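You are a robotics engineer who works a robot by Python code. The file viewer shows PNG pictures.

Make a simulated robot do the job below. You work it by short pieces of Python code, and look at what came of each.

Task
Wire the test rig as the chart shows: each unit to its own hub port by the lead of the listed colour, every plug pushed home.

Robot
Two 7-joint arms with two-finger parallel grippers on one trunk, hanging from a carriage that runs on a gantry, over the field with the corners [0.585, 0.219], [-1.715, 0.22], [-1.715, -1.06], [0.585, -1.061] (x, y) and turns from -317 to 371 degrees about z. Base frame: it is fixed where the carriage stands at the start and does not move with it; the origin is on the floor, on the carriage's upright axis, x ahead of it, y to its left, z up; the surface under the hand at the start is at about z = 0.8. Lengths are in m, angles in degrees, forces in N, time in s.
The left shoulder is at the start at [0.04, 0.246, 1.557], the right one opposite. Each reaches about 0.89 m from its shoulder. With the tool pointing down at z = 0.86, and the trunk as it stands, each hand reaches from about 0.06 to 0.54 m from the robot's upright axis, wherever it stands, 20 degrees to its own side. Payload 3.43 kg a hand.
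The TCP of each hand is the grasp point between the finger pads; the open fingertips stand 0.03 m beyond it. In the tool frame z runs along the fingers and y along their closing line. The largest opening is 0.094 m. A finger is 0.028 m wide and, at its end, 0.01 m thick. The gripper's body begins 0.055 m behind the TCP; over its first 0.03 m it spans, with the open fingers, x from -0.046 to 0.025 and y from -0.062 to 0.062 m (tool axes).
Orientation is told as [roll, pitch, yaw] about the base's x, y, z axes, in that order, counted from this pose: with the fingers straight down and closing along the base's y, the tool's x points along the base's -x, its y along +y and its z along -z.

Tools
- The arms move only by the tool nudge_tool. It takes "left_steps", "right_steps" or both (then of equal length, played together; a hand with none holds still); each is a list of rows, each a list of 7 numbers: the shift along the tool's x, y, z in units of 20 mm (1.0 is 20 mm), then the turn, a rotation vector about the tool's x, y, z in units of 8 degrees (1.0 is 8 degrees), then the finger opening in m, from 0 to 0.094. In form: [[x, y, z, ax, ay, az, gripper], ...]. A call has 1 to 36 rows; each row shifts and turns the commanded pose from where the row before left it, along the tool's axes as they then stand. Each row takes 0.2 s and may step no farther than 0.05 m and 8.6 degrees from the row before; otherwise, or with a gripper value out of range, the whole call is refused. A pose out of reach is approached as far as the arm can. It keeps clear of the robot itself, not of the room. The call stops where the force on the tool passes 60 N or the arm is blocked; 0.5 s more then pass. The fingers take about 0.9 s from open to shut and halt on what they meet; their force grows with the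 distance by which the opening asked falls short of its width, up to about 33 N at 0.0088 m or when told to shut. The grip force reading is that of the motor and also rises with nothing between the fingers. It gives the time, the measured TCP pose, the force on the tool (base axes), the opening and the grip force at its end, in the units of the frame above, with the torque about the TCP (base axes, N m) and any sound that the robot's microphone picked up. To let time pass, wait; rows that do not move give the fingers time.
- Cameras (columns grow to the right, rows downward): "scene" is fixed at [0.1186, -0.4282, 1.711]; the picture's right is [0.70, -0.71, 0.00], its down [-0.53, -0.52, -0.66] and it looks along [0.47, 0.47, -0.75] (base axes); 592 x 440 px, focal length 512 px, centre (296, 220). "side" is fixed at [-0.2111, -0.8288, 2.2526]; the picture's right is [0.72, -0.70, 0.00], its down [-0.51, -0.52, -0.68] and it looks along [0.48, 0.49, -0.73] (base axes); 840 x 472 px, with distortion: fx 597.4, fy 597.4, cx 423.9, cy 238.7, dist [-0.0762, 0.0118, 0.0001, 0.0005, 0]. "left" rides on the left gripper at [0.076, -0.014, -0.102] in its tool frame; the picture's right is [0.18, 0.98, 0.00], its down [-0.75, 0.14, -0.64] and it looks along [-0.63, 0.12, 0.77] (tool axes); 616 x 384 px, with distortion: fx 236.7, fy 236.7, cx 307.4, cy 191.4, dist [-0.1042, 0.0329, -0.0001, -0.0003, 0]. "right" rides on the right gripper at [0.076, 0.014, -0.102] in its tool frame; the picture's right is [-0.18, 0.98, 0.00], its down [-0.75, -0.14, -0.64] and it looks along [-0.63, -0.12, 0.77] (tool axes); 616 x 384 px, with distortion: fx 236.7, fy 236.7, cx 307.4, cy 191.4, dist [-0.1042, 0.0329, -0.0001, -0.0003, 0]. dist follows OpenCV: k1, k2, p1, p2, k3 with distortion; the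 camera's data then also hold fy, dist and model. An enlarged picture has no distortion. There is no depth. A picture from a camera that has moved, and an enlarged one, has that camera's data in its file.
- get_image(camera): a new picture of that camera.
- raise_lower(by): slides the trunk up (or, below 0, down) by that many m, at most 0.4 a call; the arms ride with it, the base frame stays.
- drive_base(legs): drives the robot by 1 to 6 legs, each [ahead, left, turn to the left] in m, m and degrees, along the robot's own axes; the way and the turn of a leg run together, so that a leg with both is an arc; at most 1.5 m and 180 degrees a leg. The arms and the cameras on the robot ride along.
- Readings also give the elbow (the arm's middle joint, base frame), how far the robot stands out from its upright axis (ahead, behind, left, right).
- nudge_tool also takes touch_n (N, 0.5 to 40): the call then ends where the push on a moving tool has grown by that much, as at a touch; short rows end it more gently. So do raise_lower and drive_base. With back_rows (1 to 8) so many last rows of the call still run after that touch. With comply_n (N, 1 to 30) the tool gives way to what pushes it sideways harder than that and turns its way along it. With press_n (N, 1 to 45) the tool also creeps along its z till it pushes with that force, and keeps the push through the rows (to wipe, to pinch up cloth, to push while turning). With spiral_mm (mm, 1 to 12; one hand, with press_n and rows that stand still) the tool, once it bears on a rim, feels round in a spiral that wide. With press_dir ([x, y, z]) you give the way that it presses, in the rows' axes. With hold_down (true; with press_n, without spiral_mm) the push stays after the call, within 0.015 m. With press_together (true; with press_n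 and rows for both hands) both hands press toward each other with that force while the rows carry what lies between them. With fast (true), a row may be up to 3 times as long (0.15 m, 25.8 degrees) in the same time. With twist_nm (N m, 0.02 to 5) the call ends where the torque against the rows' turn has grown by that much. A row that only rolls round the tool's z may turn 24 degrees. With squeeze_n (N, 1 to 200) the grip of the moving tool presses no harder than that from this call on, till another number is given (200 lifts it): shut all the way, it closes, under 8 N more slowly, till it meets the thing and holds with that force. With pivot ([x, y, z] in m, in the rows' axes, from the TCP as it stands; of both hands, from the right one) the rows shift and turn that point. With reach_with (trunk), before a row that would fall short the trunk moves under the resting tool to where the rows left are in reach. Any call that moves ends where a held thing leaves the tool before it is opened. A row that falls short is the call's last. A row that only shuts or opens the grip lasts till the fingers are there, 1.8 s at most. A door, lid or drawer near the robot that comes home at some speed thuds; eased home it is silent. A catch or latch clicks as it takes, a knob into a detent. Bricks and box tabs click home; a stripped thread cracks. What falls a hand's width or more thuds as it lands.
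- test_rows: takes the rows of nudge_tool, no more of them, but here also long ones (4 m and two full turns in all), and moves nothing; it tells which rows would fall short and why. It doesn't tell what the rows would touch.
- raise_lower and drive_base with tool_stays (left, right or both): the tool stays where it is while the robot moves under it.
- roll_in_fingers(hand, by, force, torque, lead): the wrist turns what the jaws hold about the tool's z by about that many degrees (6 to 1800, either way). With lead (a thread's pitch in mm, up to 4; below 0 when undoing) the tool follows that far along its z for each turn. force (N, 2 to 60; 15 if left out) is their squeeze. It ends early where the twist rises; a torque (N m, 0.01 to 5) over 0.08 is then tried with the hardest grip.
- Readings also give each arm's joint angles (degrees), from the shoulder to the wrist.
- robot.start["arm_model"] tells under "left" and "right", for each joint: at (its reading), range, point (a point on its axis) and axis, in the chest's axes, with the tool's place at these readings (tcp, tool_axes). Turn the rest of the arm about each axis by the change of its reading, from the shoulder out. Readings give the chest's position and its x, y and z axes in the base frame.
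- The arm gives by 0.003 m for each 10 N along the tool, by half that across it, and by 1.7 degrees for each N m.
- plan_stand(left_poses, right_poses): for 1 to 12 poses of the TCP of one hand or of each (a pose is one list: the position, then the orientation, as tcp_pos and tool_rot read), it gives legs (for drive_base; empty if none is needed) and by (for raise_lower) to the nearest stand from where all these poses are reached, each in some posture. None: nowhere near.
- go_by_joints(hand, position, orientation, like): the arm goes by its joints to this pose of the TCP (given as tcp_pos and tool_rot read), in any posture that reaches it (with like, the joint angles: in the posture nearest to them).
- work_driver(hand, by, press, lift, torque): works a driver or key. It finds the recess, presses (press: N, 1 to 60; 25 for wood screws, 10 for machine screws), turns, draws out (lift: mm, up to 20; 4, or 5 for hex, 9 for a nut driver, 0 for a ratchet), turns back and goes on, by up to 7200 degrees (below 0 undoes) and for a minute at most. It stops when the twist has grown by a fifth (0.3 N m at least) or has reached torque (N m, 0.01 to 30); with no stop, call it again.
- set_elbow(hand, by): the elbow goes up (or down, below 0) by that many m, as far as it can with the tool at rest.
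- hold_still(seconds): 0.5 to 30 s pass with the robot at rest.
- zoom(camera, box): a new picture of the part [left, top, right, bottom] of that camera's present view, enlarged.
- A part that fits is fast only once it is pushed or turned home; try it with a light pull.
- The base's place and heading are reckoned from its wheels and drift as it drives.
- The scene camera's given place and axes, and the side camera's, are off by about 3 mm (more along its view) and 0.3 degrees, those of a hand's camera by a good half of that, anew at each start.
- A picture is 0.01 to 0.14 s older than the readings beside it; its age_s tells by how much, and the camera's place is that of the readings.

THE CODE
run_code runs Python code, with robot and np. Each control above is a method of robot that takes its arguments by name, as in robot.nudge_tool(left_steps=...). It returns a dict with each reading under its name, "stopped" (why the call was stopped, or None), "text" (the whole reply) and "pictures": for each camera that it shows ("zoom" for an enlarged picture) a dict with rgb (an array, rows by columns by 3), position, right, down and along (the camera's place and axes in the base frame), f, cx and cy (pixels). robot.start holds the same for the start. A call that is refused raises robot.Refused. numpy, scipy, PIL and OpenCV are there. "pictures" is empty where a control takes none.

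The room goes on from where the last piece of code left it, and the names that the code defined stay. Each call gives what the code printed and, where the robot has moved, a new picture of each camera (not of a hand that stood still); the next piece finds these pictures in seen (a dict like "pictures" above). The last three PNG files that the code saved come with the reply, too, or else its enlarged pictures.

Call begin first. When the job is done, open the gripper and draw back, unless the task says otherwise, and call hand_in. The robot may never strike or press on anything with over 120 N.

Request:
begin()

```text
The code runs in /workdir/runs/start0.
time_s: 0.0
left_tcp_pos: [0.2646, 0.1796, 1.124]
left_tool_rot: [0.0, -0.1, 0.1]
left_wrist_force: [0.2, 0.3, -0.5]
left_moment: [-0.01, 0.0, 0.02]
left_finger_gap: 0.094
left_finger_force: 0.0
left_joint angles: [-25.1, 6.8, -14.4, 132.8, -0.5, -106.9, 16.4]
left_elbow: [-0.0765, 0.2781, 1.2375]
right_tcp_pos: [0.6173, -0.1732, 1.0861]
right_tool_rot: [0.0, -0.1, 0.1]
right_wrist_force: [-0.1, 0.8, -0.6]
right_moment: [0.01, -0.01, -0.02]
right_finger_gap: 0.0938
right_finger_force: 0.0
right_joint angles: [34.9, -4.3, -6.2, 56.4, 1.9, -91.4, 5.7]
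right_elbow: [0.2572, -0.2144, 1.3017]
trunk travel left (down, up): [-0.71, 0.071]
robot x, y, heading: [0.0004, -0.0002, -0.1]
stands out: [0.663, 0.149, 0.341, 0.308]
chest position: [0.0002, 0.0005, 1.5562]
chest axes: [[1.0, 0.0, 0.0], [0.0, 1.0, 0.0], [0.0, 0.0, 1.0]]
at 0 s; pictures: scene, right, left, side
```

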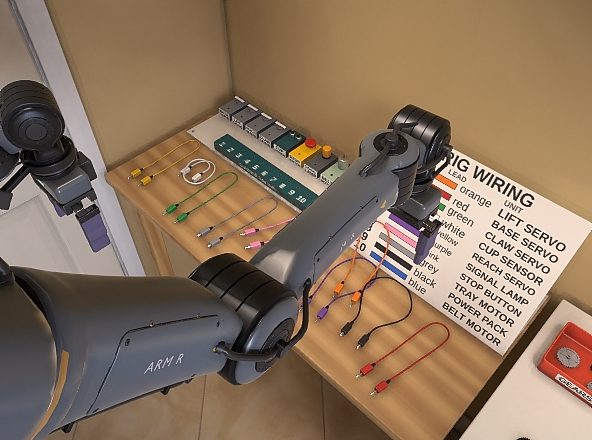

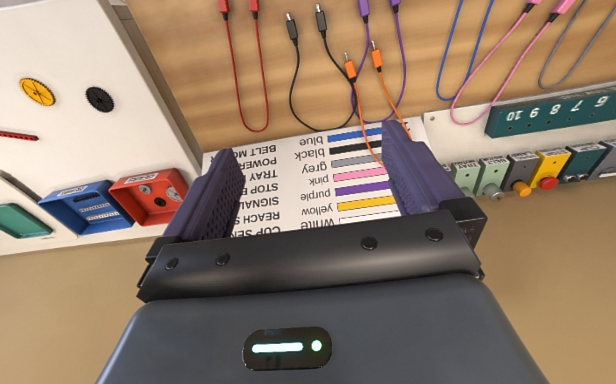

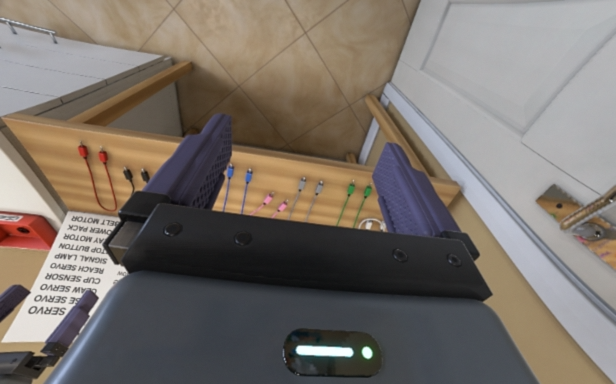

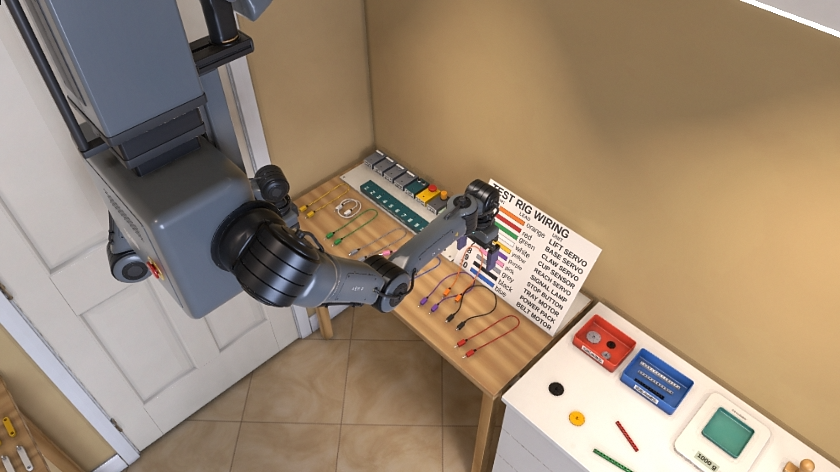

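```python
import numpy as np, cv2
from PIL import Image
print(robot.start.keys())
print(robot.start['arm_model'])
for k,v in robot.start['pictures'].items():
    print(k,{a:b for a,b in v.items() if a!='rgb'})
a=robot.zoom(camera='side',box=[450,170,620,340])
b=robot.zoom(camera='scene',box=[180,80,380,230])
c=robot.zoom(camera='scene',box=[90,110,330,290])
print(a['text'])
print(a['pictures']['zoom']['rgb'].shape)
```

```text
dict_keys(['stopped', 'text', 'time_s', 'left_tcp_pos', 'left_tool_rot', 'left_wrist_force', 'left_moment', 'left_finger_gap', 'left_finger_force', 'left_joint angles', 'left_elbow', 'right_tcp_pos', 'right_tool_rot', 'right_wrist_force', 'right_moment', 'right_finger_gap', 'right_finger_force', 'right_joint angles', 'right_elbow', 'trunk travel left (down, up)', 'robot x, y, heading', 'stands out', 'chest position', 'chest axes', 'pictures', 'arm_model'])
{'left': {'at': [-25.15, 6.77, -14.44, 132.84, -0.51, -106.85, 16.41], 'range': [[-66.0, 170.0], [-23.0, 147.0], [-147.0, 147.0], [2.0, 144.0], [-84.0, 84.0], [-115.0, 115.0], [-172.0, 172.0]], 'point': [[0.04, 0.1732, 0.0], [0.04, 0.2462, 0.0], [-0.0029, 0.2582, -0.0913], [-0.0759, 0.2784, -0.3182], [0.1933, 0.2017, -0.2661], [0.2651, 0.1806, -0.2434], [0.2651, 0.1806, -0.2984]], 'axis': [[0.0, -1.0, 0.0], [0.9052, 0.0, -0.4249], [0.422, -0.1179, 0.8989], [-0.2742, -0.9617, 0.0026], [-0.2782, 0.0819, 0.957], [-0.2824, -0.9593, 0.0], [-0.0001, 0.0, 1.0]], 'slides': [False, False, False, False, False, False, False], 'tcp': [0.2651, 0.1806, -0.4334], 'tool_axes': [[-1.0, -0.0001, -0.0001], [-0.0001, 1.0, 0.0], [0.0001, 0.0, -1.0]]}, 'right': {'at': [34.85, -4.29, -6.22, 56.37, 1.87, -91.45, 5.68], 'range': [[-66.0, 170.0], [-23.0, 147.0], [-147.0, 147.0], [2.0, 144.0], [-84.0, 84.0], [-115.0, 115.0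], [-172.0, 172.0]], 'point': [[0.04, -0.1732, 0.0], [0.04, -0.2462, 0.0], [0.0979, -0.2386, -0.0832], [0.2584, -0.2175, -0.2593], [0.5397, -0.1802, -0.2834], [0.6175, -0.1725, -0.2814], [0.6175, -0.1725, -0.3364]], 'axis': [[0.0, -1.0, 0.0], [-0.8206, 0.0, -0.5714], [0.5698, 0.0748, -0.8183], [0.1314, -0.9913, 0.0009], [0.0252, 0.0025, -0.9997], [0.099, -0.9951, 0.0], [0.0, 0.0, -1.0]], 'slides': [False, False, False, False, False, False, False], 'tcp': [0.6175, -0.1725, -0.4714], 'tool_axes': [[-1.0, -0.0001, 0.0], [-0.0001, 1.0, 0.0], [0.0, 0.0, -1.0]]}}
scene {'position': array([ 0.1186, -0.4282,  1.711 ]), 'right': array([ 0.7016, -0.7125,  0.    ]), 'down': array([-0.5328, -0.5246, -0.664 ]), 'along': array([ 0.4731,  0.4659, -0.7477]), 'f': 512.4, 'cx': 296.0, 'cy': 220.0, 'age_s': 0.085}
right {'position': array([ 0.5409, -0.1589,  1.1868]), 'right': array([ 0.1842,  0.9829, -0.0015]), 'down': array([ 0.7533, -0.1402,  0.6426]), 'along': array([ 0.6314, -0.1196, -0.7662]), 'f': 236.7, 'cx': 307.4, 'cy': 191.4, 'fy': 236.7, 'dist': array([-1.042e-01,  3.290e-02, -1.000e-04, -3.000e-04,  0.000e+00]), 'model': 'radial', 'age_s': 0.106}
left {'position': array([0.1889, 0.1646, 1.2252]), 'right': array([-0.1854,  0.9827,  0.0012]), 'down': array([0.7527, 0.1412, 0.6431]), 'along': array([ 0.6318,  0.12  , -0.7659]), 'f': 236.7, 'cx': 307.4, 'cy': 191.4, 'fy': 236.7, 'dist': array([-1.042e-01,  3.290e-02, -1.000e-04, -3.000e-04,  0.000e+00]), 'model': 'radial', 'age_s': 0.075}
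side {'position': array([-0.2111, -0.8288,  2.2526]), 'right': array([ 0.7174, -0.6967,  0.    ]), 'down': array([-0.5087, -0.5237, -0.6833]), 'along': array([ 0.4761,  0.4902, -0.7301]), 'f': 597.4, 'cx': 423.9, 'cy': 238.7, 'fy': 597.4, 'dist': array([-0.0762,  0.0118,  0.0001,  0.0005,  0.    ]), 'model': 'radial', 'age_s': 0.103}
2.76 times; it has an f, cx and cy of its own
(475, 840, 3)
at 0 s; pictures: 002_zoom.png, 003_zoom.png, 004_zoom.png
```

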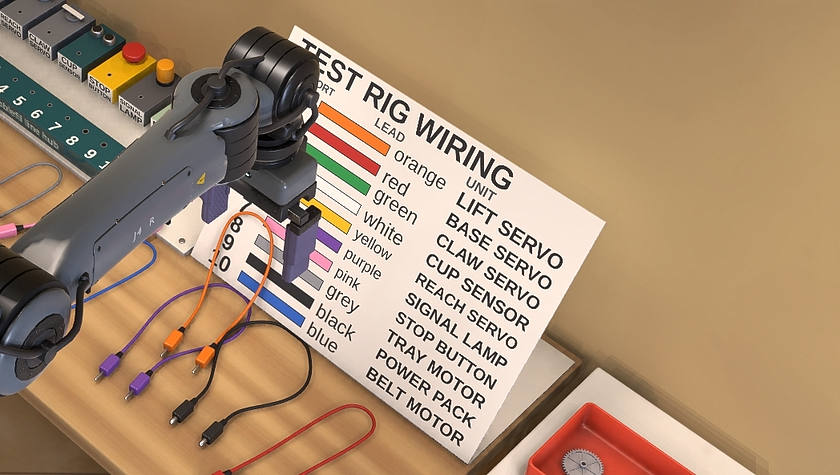

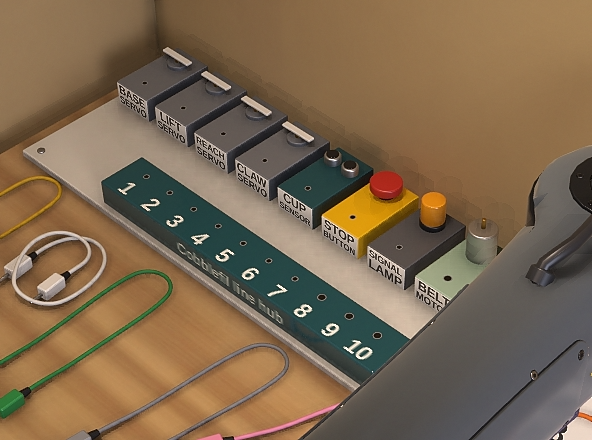

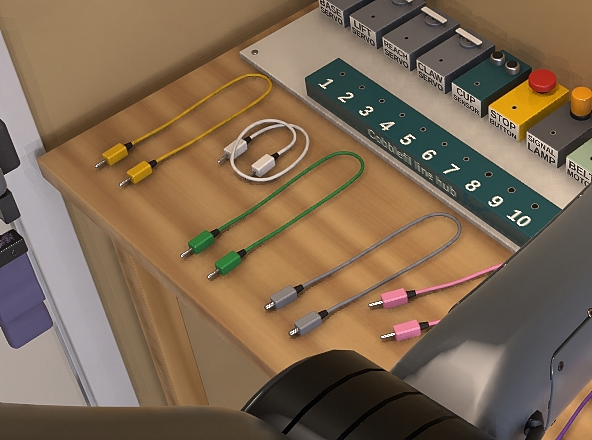

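```python
import time
from scipy.spatial.transform import Rotation as Rot
R0=np.diag([-1.,1.,-1.])
def rpy2R(rpy): return Rot.from_euler('xyz',rpy,degrees=True).as_matrix()@R0
def R2rpy(R): return Rot.from_matrix(R@R0.T).as_euler('xyz',degrees=True)
S={'last':robot.start}
G={'left':0.094,'right':0.094}
def upd(r):
    if 'left_tcp_pos' in r: S['last']=r
    return r
def pose(h):
    r=S['last']; return np.array(r[h+'_tcp_pos'],float), rpy2R(r[h+'_tool_rot'])
def rows_to(p0,Ra,p1,Rb,g,step=0.03,astep=7.5,n=None):
    d=np.array(p1)-p0; rv=Rot.from_matrix(Ra.T@Rb).as_rotvec()
    if n is None: n=int(max(1,np.ceil(np.linalg.norm(d)/step),np.ceil(np.degrees(np.linalg.norm(rv))/astep)))
    rows=[];R=Ra.copy()
    for i in range(n):
        s=R.T@(d/n)/0.02
        rows.append([*map(float,s),*map(float,np.degrees(rv/n)/8),float(g)])
        R=R@Rot.from_rotvec(rv/n).as_matrix()
    return rows
def brief(r,h):
    print(h,'t',r.get('time_s'),'pos',r[h+'_tcp_pos'],'rot',r[h+'_tool_rot'],'F',r[h+'_wrist_force'],'M',r[h+'_moment'],'gap',r[h+'_finger_gap'],'gf',r[h+'_finger_force'],'stop',r['stopped'])
def move(h,p=None,R=None,g=None,step=0.03,astep=7.5,n=None,quiet=False,**kw):
    p0,Ra=pose(h)
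    if p is None: p=p0
    if R is None: R=Ra
    if np.shape(R)==(3,): R=rpy2R(R)
    if g is not None: G[h]=g
    rows=rows_to(p0,Ra,np.array(p,float),R,G[h],step,astep,n)
    for i in range(0,len(rows),36):
        r=upd(robot.nudge_tool(**{h+'_steps':rows[i:i+36]},**kw))
        if r['stopped']: break
    if not quiet: brief(r,h)
    return r
r=move('right',[0.30,-0.30,1.14],[0,0,0])
print(r['text'])
print(r['pictures'].keys())
```

```text
right t 5.3 pos [0.2992, -0.2986, 1.1399] rot [0.0, -0.2, 0.1] F [-0.1, 0.6, 1.1] M [0.0, -0.03, -0.01] gap 0.0938 gf 0.1 stop None
time_s: 5.3
left_tcp_pos: [0.2647, 0.1798, 1.1241]
left_tool_rot: [0.0, -0.1, 0.1]
left_wrist_force: [0.5, -0.5, -0.1]
left_moment: [0.0, -0.03, -0.01]
left_finger_gap: 0.094
left_finger_force: 0.0
left_joint angles: [-25.2, 6.8, -14.4, 132.7, -0.5, -106.7, 16.4]
left_elbow: [-0.0774, 0.2782, 1.2394]
right_tcp_pos: [0.2992, -0.2986, 1.1399]
right_tool_rot: [0.0, -0.2, 0.1]
right_wrist_force: [-0.1, 0.6, 1.1]
right_moment: [0.0, -0.03, -0.01]
right_finger_gap: 0.0938
right_finger_force: 0.1
right_joint angles: [66.2, 67.3, -95.9, 127.9, -72.5, -24.3, 147.3]
right_elbow: [0.1839, -0.5483, 1.4879]
right joints allow a turn about the tool's z of: [20.0, -320.0]
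trunk travel left (down, up): [-0.71, 0.071]
robot x, y, heading: [0.0004, -0.0002, -0.1]
stands out: [0.391, 0.149, 0.341, 0.617]
chest position: [0.0002, -0.0003, 1.5575]
chest axes: [[1.0, 0.0001, 0.0001], [-0.0001, 1.0, 0.0001], [-0.0001, -0.0001, 1.0]]
dict_keys([])
at 5 s; pictures: scene, right, side
```

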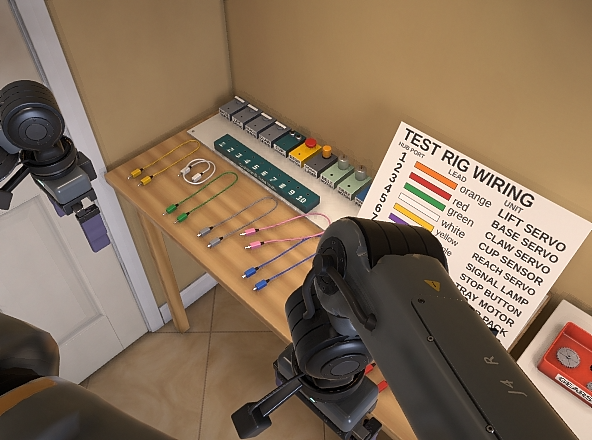

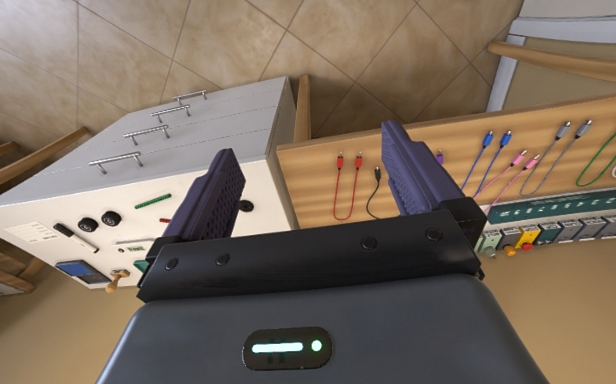

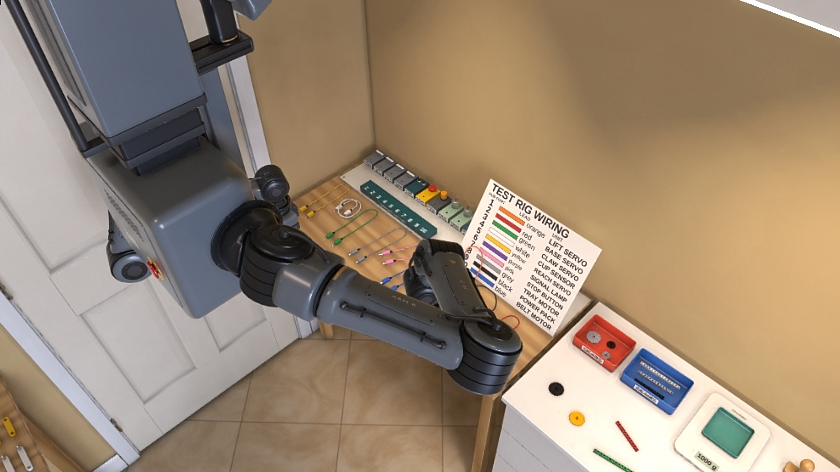

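```python
a=robot.zoom(camera='side',box=[440,170,620,340])
b=robot.zoom(camera='scene',box=[280,120,400,230])
c=robot.zoom(camera='scene',box=[200,85,320,185])
```

```text
at 5 s; pictures: 007_zoom.png, 008_zoom.png, 009_zoom.png
```

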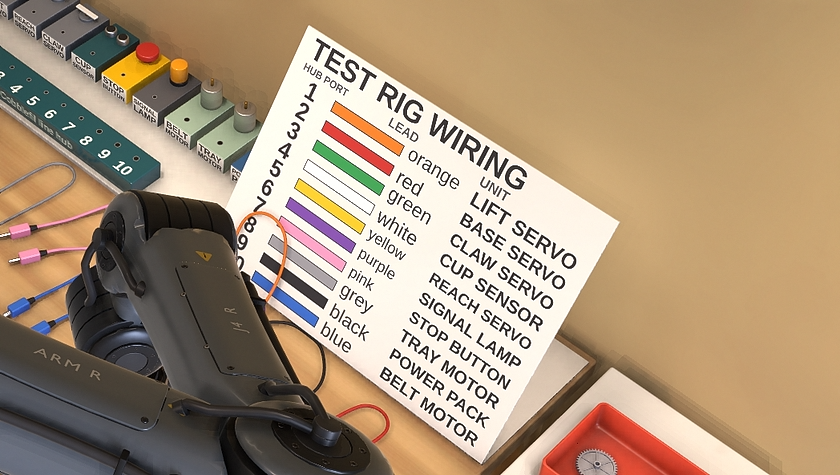

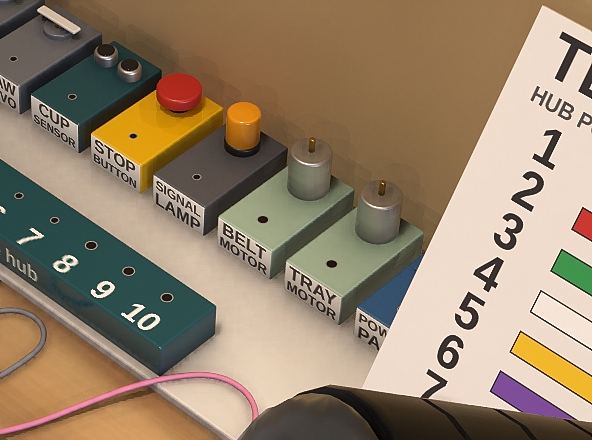

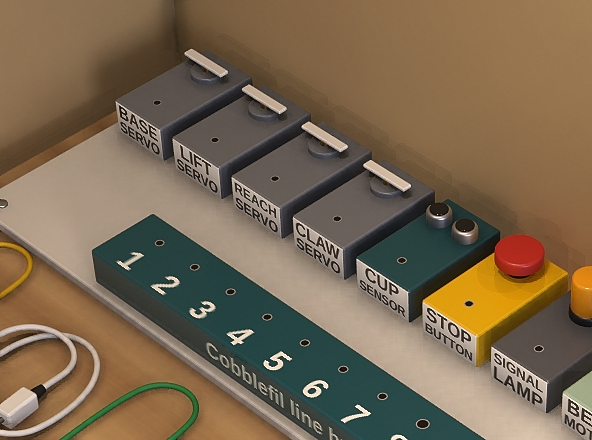

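```python
def Kof(c): return np.array([[c['f'],0,c['cx']],[0,c.get('fy',c['f']),c['cy']],[0,0,1.]])
def Dof(c): return np.array(c['dist'],float) if 'dist' in c and c['dist'] is not None else np.zeros(5)
def Rof(c):
    M=np.array([c['right'],c['down'],c['along']],float); u,s,vt=np.linalg.svd(M); return u@vt
def ray(c,uv):
    p=cv2.undistortPointsIter(np.array([[uv]],float),Kof(c),Dof(c),None,None,(3,50,1e-9))[0,0]
    d=Rof(c).T@np.array([p[0],p[1],1.]); return np.array(c['position'],float),d/np.linalg.norm(d)
def onz(c,uv,z):
    o,d=ray(c,uv); return o+d*(z-o[2])/d[2]
def proj(c,P):
    P=np.atleast_2d(np.array(P,float)); X=(P-c['position'])@Rof(c).T
    uv,_=cv2.projectPoints(X,np.zeros(3),np.zeros(3),Kof(c),Dof(c)); return uv[:,0].squeeze()
def tri(obs):
    A=np.zeros((3,3));b=np.zeros(3);rs=[]
    for c,uv in obs:
        o,d=ray(c,uv);M=np.eye(3)-np.outer(d,d);A+=M;b+=M@o;rs.append((o,M))
    P=np.linalg.solve(A,b); return P,[float(np.linalg.norm(M@(P-o))) for o,M in rs]
np.set_printoptions(precision=4,suppress=True,linewidth=160)
sc=robot.start['pictures']['scene']
for n,uv,z in [('table corner FL',(105,174),.8),('plate FL',(187,131),.8),('hub1',(230,139),.825),('hub10',(308,194),.825),('base',(229,108),.83),('tray',(349,186),.83),('yellow',(135,174),.8),('green',(172,208),.8),('red',(366,369),.8),('chartBR',(502,355),.8),('chart TL',(402,122),1.0),('wall corner',(233,95),.8)]:
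    print(n,onz(sc,uv,z))
sd=robot.start['pictures']['side']
print(tri([(sc,(402,122)),(sd,(490,179))]))
print(tri([(sc,(105,174)),(robot.start['pictures']['left'],(462,189))]))
print(onz(sd,(497,393),.8), onz(sd,(594,302),.8))
print(onz(sd,(130,465),0), onz(sd,(310,335),0))
```

```text
table corner FL [0.462  0.6026 0.8   ]
plate FL [0.7185 0.5926 0.8   ]
hub1 [0.7623 0.4548 0.825 ]
hub10 [0.7596 0.1622 0.825 ]
base [0.8465 0.5568 0.83  ]
tray [0.8461 0.1064 0.83  ]
yellow [0.5164 0.5474 0.8   ]
green [0.5115 0.3813 0.8   ]
red [ 0.5195 -0.219   0.8   ]
chartBR [ 0.7256 -0.3875  0.8   ]
chart TL [0.9435 0.0515 1.    ]
wall corner [0.9224 0.6317 0.8   ]
(array([0.9126, 0.0335, 1.0266]), [3.280051015696819e-05, 3.280051015685458e-05])
(array([0.4585, 0.5921, 0.808 ]), [0.0009627119763909725, 0.0009627119763910512])
[ 0.4805 -0.3993  0.8   ] [ 0.9239 -0.4043  0.8   ]
[-0.4062  0.6155  0.    ] [0.4753 0.6149 0.    ]
at 5 s; pictures: none, as the robot has not moved
```

```python
AM=robot.start['arm_model']
def fk(h,q,full=False):
    m=AM[h];R=np.eye(3);t=np.zeros(3);pts=[];axs=[]
    for i in range(7):
        a=np.array(m['axis'][i]);a=a/np.linalg.norm(a);p=np.array(m['point'][i])
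        pts.append(R@p+t);axs.append(R@a)
        Ri=Rot.from_rotvec(a*np.radians(q[i]-m['at'][i])).as_matrix()
        t=R@(p-Ri@p)+t;R=R@Ri
    P=R@np.array(m['tcp'])+t; RT=R@np.array(m['tool_axes']).T
    return (P,RT,np.array(pts),np.array(axs)) if full else (P,RT)
r=S['last']
P,RT=fk('right',r['right_joint angles']);print(P+r['chest position'],R2rpy(RT))
for h in ['left']:
    P,RT,pts,axs=fk(h,[0]*7,True);print(pts,axs,P,RT)
r=move('left',[0.50,0.36,1.02],[0,0,0])
print(r['left_joint angles'],r['left_elbow'])
```

```text
[ 0.3    -0.2985  1.1394] [ 0.0755 -0.2981 -0.0209]
[[ 0.04    0.1732  0.    ]
 [ 0.04    0.2462  0.    ]
 [ 0.04    0.2462 -0.1016]
 [ 0.0713  0.2462 -0.3387]
 [ 0.04    0.2461 -0.6217]
 [ 0.0401  0.2462 -0.6999]
 [ 0.0401  0.2462 -0.7549]] [[ 0.     -1.      0.    ]
 [ 1.      0.      0.0001]
 [-0.     -0.      1.    ]
 [ 0.0001 -1.     -0.    ]
 [ 1.      0.      0.0001]
 [ 0.     -1.      0.    ]
 [-0.     -0.      1.    ]] [ 0.04    0.2462 -0.8899] [[-1. -0.  0.]
 [-0.  1.  0.]
 [-0.  0. -1.]]
left t 5.8 pos [0.2661, 0.1827, 1.1219] rot [0.0, -0.1, 0.1] F [-0.4, 0.4, 0.6] M [0.01, 0.0, -0.03] gap 0.094 gf 0.1 stop None
[-25.0, 6.5, -13.9, 132.4, -0.4, -106.6, 15.7] [-0.0753, 0.2799, 1.2377]
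at 6 s; pictures: scene, side
```

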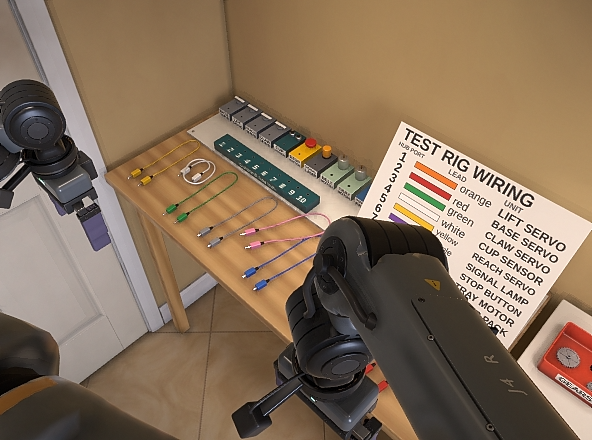

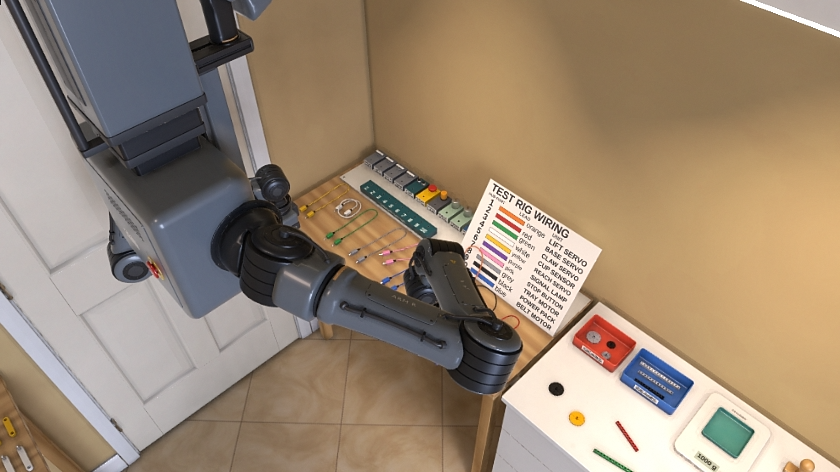

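```python
print(r['text'])
p0,Ra=pose('left')
rows=rows_to(p0,Ra,np.array([0.50,0.36,1.02]),rpy2R([0,0,0]),0.094)
print(np.array(rows))
t=robot.test_rows(left_steps=rows);print(t)
```

```text
time_s: 5.8
left_tcp_pos: [0.2661, 0.1827, 1.1219]
left_tool_rot: [0.0, -0.1, 0.1]
left_wrist_force: [-0.4, 0.4, 0.6]
left_moment: [0.01, 0.0, -0.03]
left_finger_gap: 0.094
left_finger_force: 0.1
left_joint angles: [-25.0, 6.5, -13.9, 132.4, -0.4, -106.6, 15.7]
left_elbow: [-0.0753, 0.2799, 1.2377]
left hand out of reach, approached as far as the arm can: row 1 (row 1: the arm would meet the robot's body; short by 0.024 m and 0.0 degrees)
right_tcp_pos: [0.2994, -0.2987, 1.1399]
right_tool_rot: [0.0, -0.2, 0.0]
right_wrist_force: [0.3, 0.4, 0.2]
right_moment: [0.02, 0.04, -0.02]
right_finger_gap: 0.0938
right_finger_force: 0.0
right_joint angles: [66.2, 67.2, -95.9, 127.8, -72.6, -24.2, 147.3]
right_elbow: [0.184, -0.5439, 1.4894]
left joints allow a turn about the tool's z of: [0.0, -170.0]
trunk travel left (down, up): [-0.71, 0.071]
robot x, y, heading: [0.0004, -0.0002, -0.1]
stands out: [0.391, 0.147, 0.339, 0.617]
chest position: [-0.0, -0.0004, 1.5576]
chest axes: [[1.0, 0.0, -0.0001], [0.0, 1.0, 0.0], [0.0001, 0.0, 1.0]]
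[[-1.0638  0.8041  0.465   0.      0.0011  0.0011  0.094 ]
 [-1.0637  0.8042  0.4649  0.      0.0011  0.0011  0.094 ]
 [-1.0637  0.8044  0.4647  0.      0.0011  0.0011  0.094 ]
 [-1.0636  0.8046  0.4645  0.      0.0011  0.0011  0.094 ]
 [-1.0636  0.8047  0.4644  0.      0.0011  0.0011  0.094 ]
 [-1.0635  0.8049  0.4642  0.      0.0011  0.0011  0.094 ]
 [-1.0635  0.8051  0.464   0.      0.0011  0.0011  0.094 ]
 [-1.0634  0.8052  0.4639  0.      0.0011  0.0011  0.094 ]
 [-1.0633  0.8054  0.4637  0.      0.0011  0.0011  0.094 ]
 [-1.0633  0.8056  0.4635  0.      0.0011  0.0011  0.094 ]
 [-1.0632  0.8057  0.4634  0.      0.0011  0.0011  0.094 ]]
{'stopped': None, 'text': "left hand would fall short: row 1, 2, 3, 4, 5, 6, 7, 8, 9, 10, 11 (row 1: the arm would meet the robot's body; short by 0.028 m and 0.0 degrees; another posture of the arm reaches the last pose; with reach_with the robot looks for a place from which the rows are in reach)", 'left hand would fall short': "row 1, 2, 3, 4, 5, 6, 7, 8, 9, 10, 11 (row 1: the arm would meet the robot's body; short by 0.028 m and 0.0 degrees; another posture of the arm reaches the last pose; with reach_with the robot looks for a place from which the rows are in reach)", 'pictures': {}}
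at 6 s; pictures: scene, side
```

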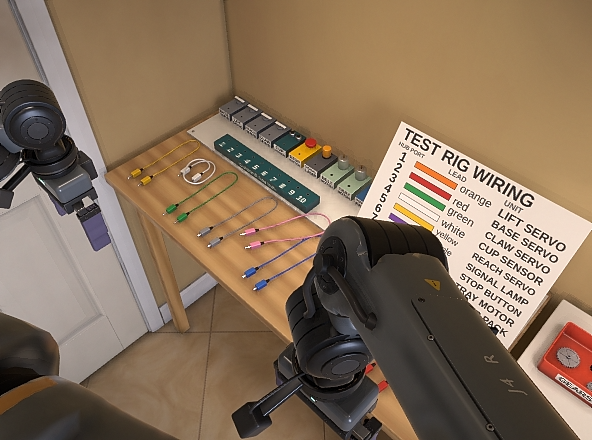

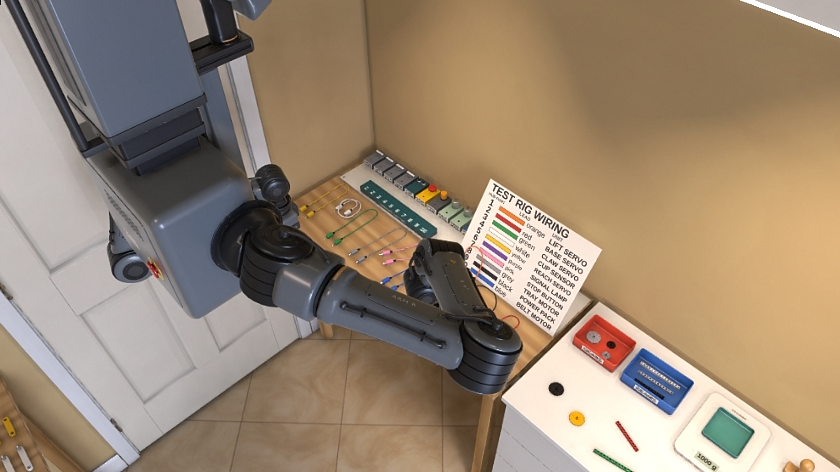

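```python
def brief(r,h):
    print(h,'t',r.get('time_s'),'pos',r[h+'_tcp_pos'],'rot',r[h+'_tool_rot'],'F',r[h+'_wrist_force'],'M',r[h+'_moment'],'gap',r[h+'_finger_gap'],'gf',r[h+'_finger_force'],'stop',r['stopped'])
    for l in r['text'].split('\n'):
        k=l.split(':')[0]
        if not (k.startswith('left_') or k.startswith('right_') or k in('time_s','robot x, y, heading','stands out','chest position','chest axes','trunk travel left (down, up)') or 'joints allow' in k): print('   >>',l)
def path_rows(h,wps,g=None,step=0.03,astep=7.5,start=None):
    p0,Ra=pose(h) if start is None else start;rows=[]
    if g is None: g=G[h]
    for p,R in wps:
        R=rpy2R(R) if np.shape(R)==(3,) else R
        rows+=rows_to(p0,Ra,np.array(p,float),R,g,step,astep);p0,Ra=np.array(p,float),R
    return rows
def test(h,wps,**k):
    rows=path_rows(h,wps,**k)
    t=robot.test_rows(**{h+'_steps':rows});print(len(rows),t['text']);return t
test('left',[([0.34,0.18,1.04],[0,-10,0]),([0.5,0.36,1.02],[0,-10,0])])
test('left',[([0.27,0.18,1.12],[0,-10,0]),([0.5,0.36,1.02],[0,-10,0])])
```

```text
13 every row is in reach
13 every row is in reach
at 6 s; pictures: scene, side
```

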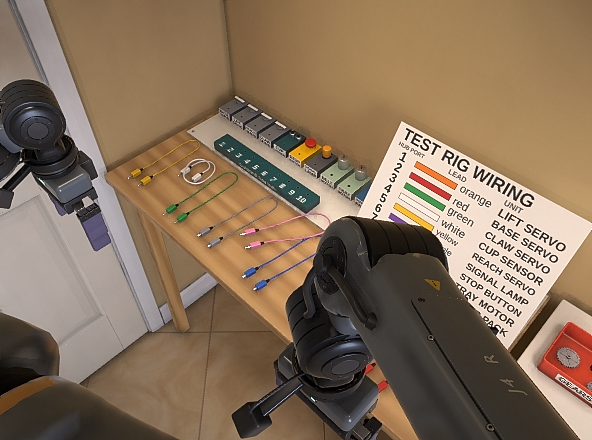

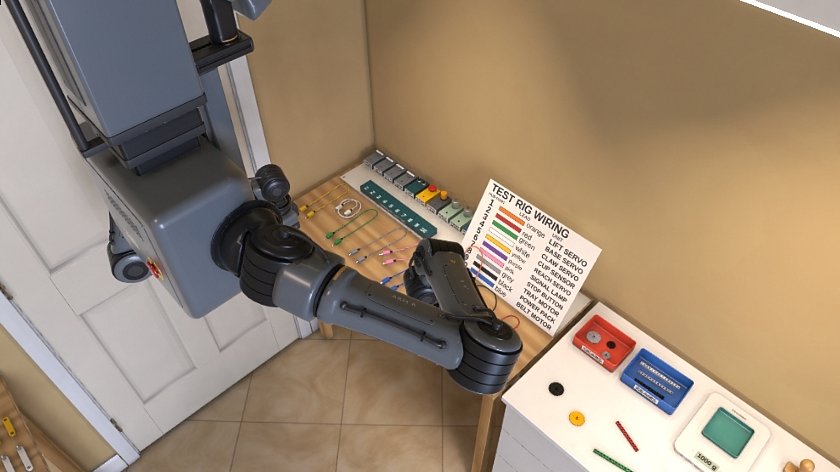

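```python
def go(h,wps,g=None,step=0.03,astep=7.5,quiet=False,check=True,**kw):
    if g is not None: G[h]=g
    rows=path_rows(h,wps,None,step,astep)
    if check and len(rows)<=36:
        t=robot.test_rows(**{h+'_steps':rows})
        if 'every row is in reach' not in t['text']:
            print('NOT MOVED:',t['text']); raise RuntimeError('unreachable')
    for i in range(0,len(rows),36):
        r=upd(robot.nudge_tool(**{h+'_steps':rows[i:i+36]},**kw))
        if r['stopped']: break
    if not quiet or r['stopped'] or 'out of reach' in r['text']: brief(r,h)
    return r
r=go('left',[([0.34,0.18,1.04],[0,-10,0]),([0.53,0.36,0.95],[0,-5,0])])
print(r['left_joint angles'],r['left_elbow'])
```

```text
left t 9.1 pos [0.5319, 0.3596, 0.9497] rot [0.0, -4.5, -0.3] F [-1.8, 0.6, -1.3] M [0.02, -0.02, 0.03] gap 0.094 gf 0.1 stop None
[19.3, 6.5, 11.8, 56.9, -10.8, -72.4, -3.1] [0.1818, 0.2922, 1.2478]
at 9 s; pictures: scene, left, side
```

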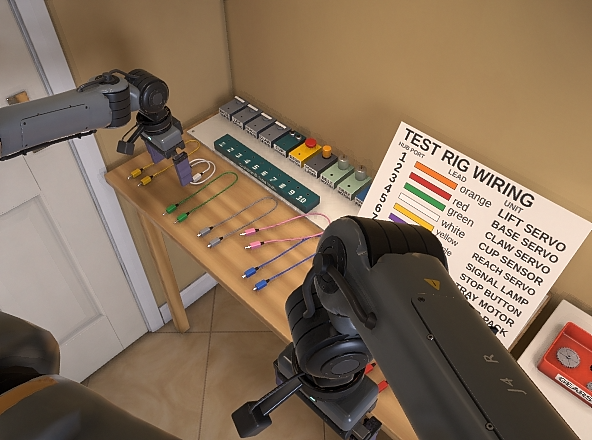

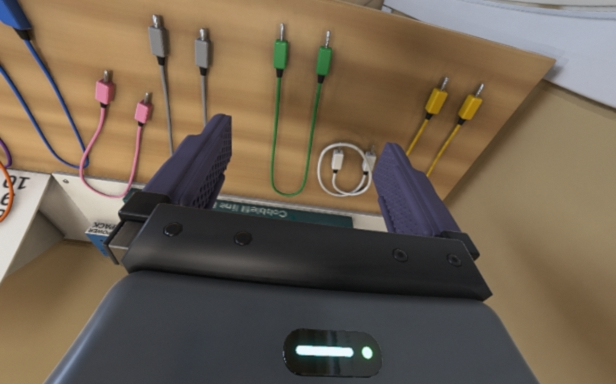

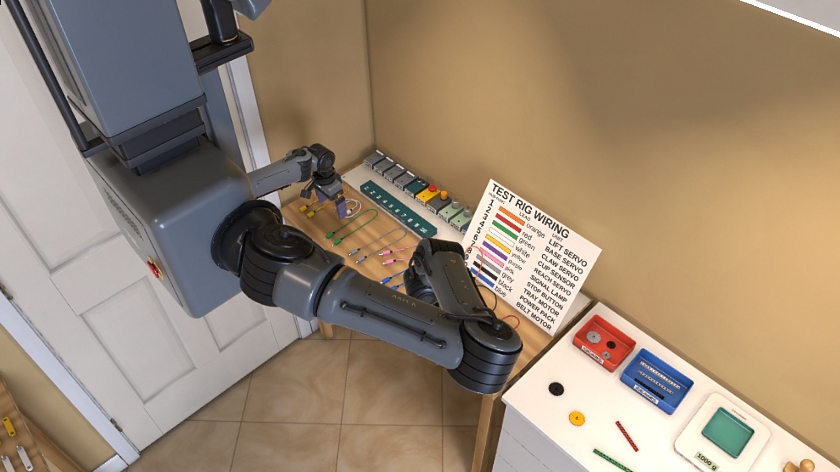

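```python
def Z(cam,box):
    return robot.zoom(camera=cam,box=[int(round(b)) for b in box])['pictures']['zoom']
V={}
V['g1']=Z('left',[252,15,355,85])
V['gr1']=Z('left',[130,5,233,75])
V['hand']=Z('scene',[105,90,215,195])
for k in V: print(k,V[k]['rgb'].shape,{a:b for a,b in V[k].items() if a!='rgb'})
```

```text
g1 (385, 616, 3) {'position': array([0.4471, 0.3449, 1.0459]), 'right': array([-0.1791,  0.9837, -0.015 ]), 'down': array([0.7   , 0.1381, 0.7007]), 'along': array([ 0.6913,  0.115 , -0.7133]), 'f': 1165.6, 'cx': 328.0, 'cy': 919.6, 'age_s': 0.104}
gr1 (385, 616, 3) {'position': array([0.4471, 0.3449, 1.0459]), 'right': array([-0.1791,  0.9837, -0.015 ]), 'down': array([0.7   , 0.1381, 0.7007]), 'along': array([ 0.6913,  0.115 , -0.7133]), 'f': 1107.1, 'cx': 938.8, 'cy': 947.8, 'age_s': 0.104}
hand (440, 592, 3) {'position': array([ 0.1186, -0.4282,  1.711 ]), 'right': array([ 0.7016, -0.7125,  0.    ]), 'down': array([-0.5328, -0.5246, -0.664 ]), 'along': array([ 0.4731,  0.4659, -0.7477]), 'f': 2147.3, 'cx': 865.9, 'cy': 544.8, 'age_s': 0.081}
at 9 s; pictures: 020_zoom.png, 021_zoom.png, 022_zoom.png
```

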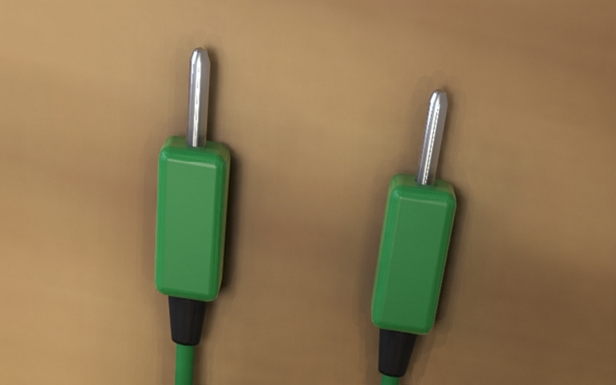

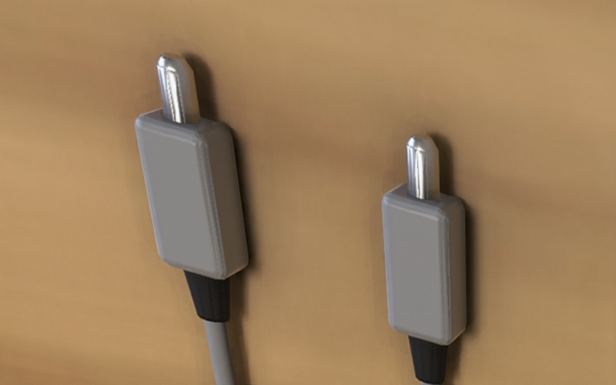

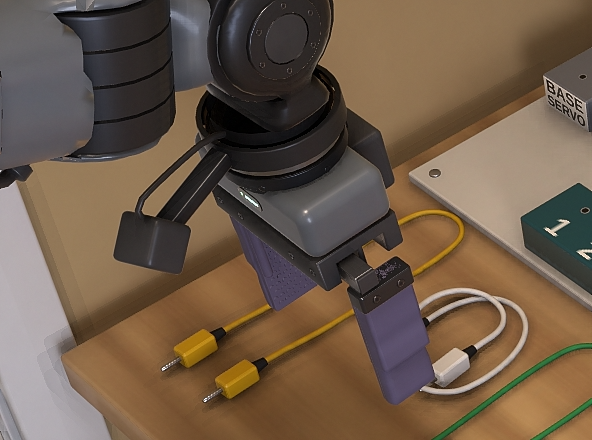

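```python
def save(img,name):
    Image.fromarray(np.ascontiguousarray(img)).save(name)
def zoomat(cam,P,half=50,halfv=None):
    c=robot.get_image(camera=cam)['pictures'][cam]
    uv=proj(c,P); H,W=c['rgb'].shape[:2]
    hv=halfv or half*H/W
    u=np.clip(uv[0],half,W-half);v=np.clip(uv[1],hv,H-hv)
    return Z(cam,[u-half,v-hv,u+half,v+hv])
def ortho(c,cen,z,size=(0.06,0.06),res=0.0001,grid=0.01):
    # up=+x, left=+y
    nh,nw=int(size[0]/res),int(size[1]/res)
    xs=cen[0]+size[0]/2-(np.arange(nh)+.5)*res; ys=cen[1]+size[1]/2-(np.arange(nw)+.5)*res
    X,Y=np.meshgrid(xs,ys,indexing='ij');P=np.stack([X,Y,np.full_like(X,z)],-1).reshape(-1,3)
    Xc=(P-c['position'])@Rof(c).T; x=Xc[:,0]/Xc[:,2];y=Xc[:,1]/Xc[:,2];d=Dof(c);r2=x*x+y*y
    k=1+d[0]*r2+d[1]*r2*r2
    u=(x*k+2*d[2]*x*y+d[3]*(r2+2*x*x))*c['f']+c['cx'];v=(y*k+d[2]*(r2+2*y*y)+2*d[3]*x*y)*c.get('fy',c['f'])+c['cy']
    u[Xc[:,2]<=0.005]=-10
    img=cv2.remap(np.ascontiguousarray(c['rgb']),u.reshape(nh,nw).astype('f4'),v.reshape(nh,nw).astype('f4'),cv2.INTER_CUBIC)
    if grid:
        o=img.copy()
        for gx in np.arange(np.ceil(xs[-1]/grid),xs[0]/grid):
            i=int(round((xs[0]-gx*grid)/res));cv2.line(o,(0,i),(nw,i),(0,255,255),1);cv2.putText(img,'%.0f'%(gx*grid*1000),(2,i-2),0,0.4,(255,255,255),1);cv2.putText(o,'%.0f'%(gx*grid*1000),(2,i-2),0,0.4,(255,255,255),1)
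        for gy in np.arange(np.ceil(ys[-1]/grid),ys[0]/grid):
            j=int(round((ys[0]-gy*grid)/res));cv2.line(o,(j,0),(j,nh),(0,255,255),1);cv2.putText(img,'%.0f'%(gy*grid*1000),(j+2,nh-4),0,0.4,(255,255,255),1);cv2.putText(o,'%.0f'%(gy*grid*1000),(j+2,nh-4),0,0.4,(255,255,255),1)
        img=cv2.addWeighted(img,0.65,o,0.35,0)
    return img
print(onz(V['g1'],(192,222),.812),onz(V['g1'],(413,260),.812),onz(V['gr1'],(180,200),.812),onz(V['gr1'],(418,270),.812))
r=go('left',[([0.47,0.31,0.88],[0,-5,0])])
V['g2']=zoomat('left',[0.51,0.36,0.81],70)
V['gr2']=zoomat('left',[0.51,0.24,0.81],70)
```

```text
[0.5078 0.3278 0.812 ] [0.5065 0.3678 0.812 ] [0.515  0.2152 0.812 ] [0.5186 0.2558 0.812 ]
left t 10.4 pos [0.4722, 0.31, 0.8787] rot [0.0, -5.4, 0.3] F [0.1, 0.1, 0.5] M [0.0, 0.0, -0.01] gap 0.094 gf 0.0 stop None
at 10 s; pictures: scene, left, side, 026_zoom.png, 028_zoom.png
```

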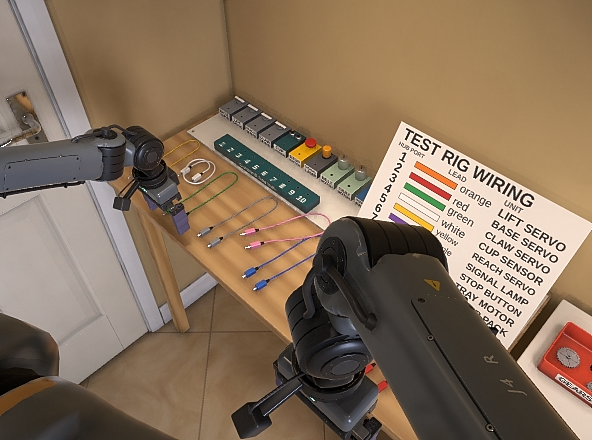

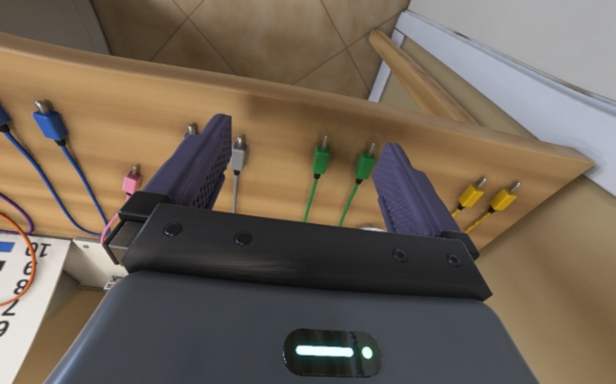

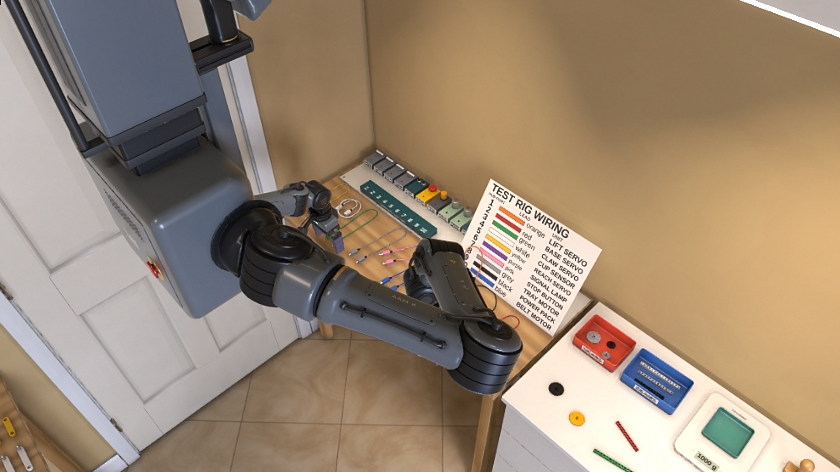

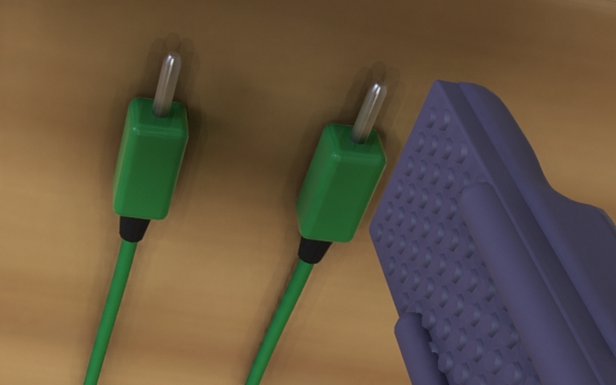

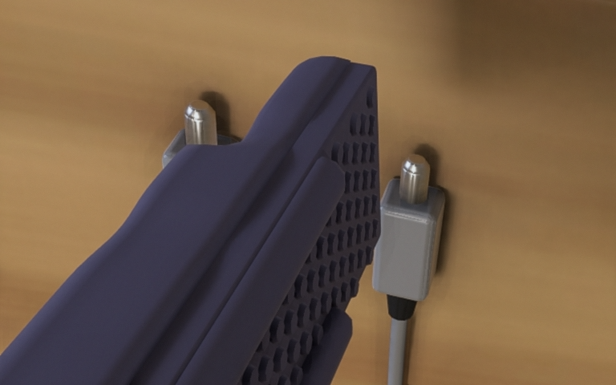

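```python
for n,a,b in [('tip1',(200,48),(174,54)),('tip2',(440,90),(380,84)),('boot1',(184,344),(131,240)),('boot2',(393,375),(307,262)),('top rear L',(158,291),(115,213)),('top rear R',(214,298),(165,217)),('top front L',(162,153),(126,129)),('top front R',(222,163),(181,137))]:
    print(n,tri([(V['g1'],a),(V['g2'],b)]))
print('grey tip',tri([(V['gr1'],(418,136)),(V['gr2'],(415,156))]))
print('grey boot',tri([(V['gr1'],(432,383)),(V['gr2'],(399,319))]))
p,R=pose('left')
def intool(c,uv,y,h='left'):
    p,R=pose(h);o,d=ray(c,uv);o=R.T@(o-p);d=R.T@d;return o+d*(y-o[1])/d[1]
print(intool(V['g2'],(437,81),0.047),intool(V['g2'],(370,229),0.047),intool(V['gr2'],(375,67),-0.047),intool(V['gr2'],(381,236),-0.047))
print(intool(V['g2'],(400,316),0.047),intool(V['g2'],(467,186),0.047))
c=V['g2'];print(R.T@(c['position']-p),Rof(c)@R)
save(ortho(V['g1'],(0.505,0.348),0.806,(0.07,0.07)),'o1.png')
save(ortho(V['gr1'],(0.515,0.235),0.806,(0.07,0.07)),'o2.png')
```

```text
tip1 (array([0.4832, 0.3264, 0.8085]), [1.3385649274292474e-05, 1.338564927452117e-05])
tip2 (array([0.4817, 0.3665, 0.8084]), [0.00024696845307263293, 0.00024696845307267424])
boot1 (array([0.5292, 0.3282, 0.8097]), [5.021495588480904e-05, 5.02149558847933e-05])
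boot2 (array([0.528 , 0.3684, 0.8091]), [0.0005124574764510593, 0.0005124574764513212])
top rear L (array([0.52  , 0.3228, 0.8125]), [8.458185650995141e-06, 8.45818565094555e-06])
top rear R (array([0.5193, 0.3332, 0.8123]), [0.00013939112496911694, 0.00013939112496897359])
top front L (array([0.4986, 0.3212, 0.8121]), [0.0006591223953815419, 0.0006591223953814573])
top front R (array([0.4979, 0.3317, 0.8128]), [0.00043734609748573847, 0.00043734609748591395])
grey tip (array([0.4982, 0.2575, 0.8074]), [0.00040377117148529085, 0.0004037711714853141])
grey boot (array([0.5396, 0.2546, 0.8097]), [0.0002116558728783776, 0.00021165587287833563])
[0.0182 0.047  0.0293] [-0.0087  0.047   0.0295] [ 0.0202 -0.047   0.0246] [-0.0067 -0.047   0.0257]
[-0.009   0.047   0.0085] [0.0141 0.047  0.0083]
[ 0.0776 -0.0147 -0.1018] [[ 0.1833  0.983  -0.0016]
 [-0.7544  0.1396 -0.6414]
 [-0.6303  0.1188  0.7672]]
at 10 s; pictures: o1.png, o2.png
```

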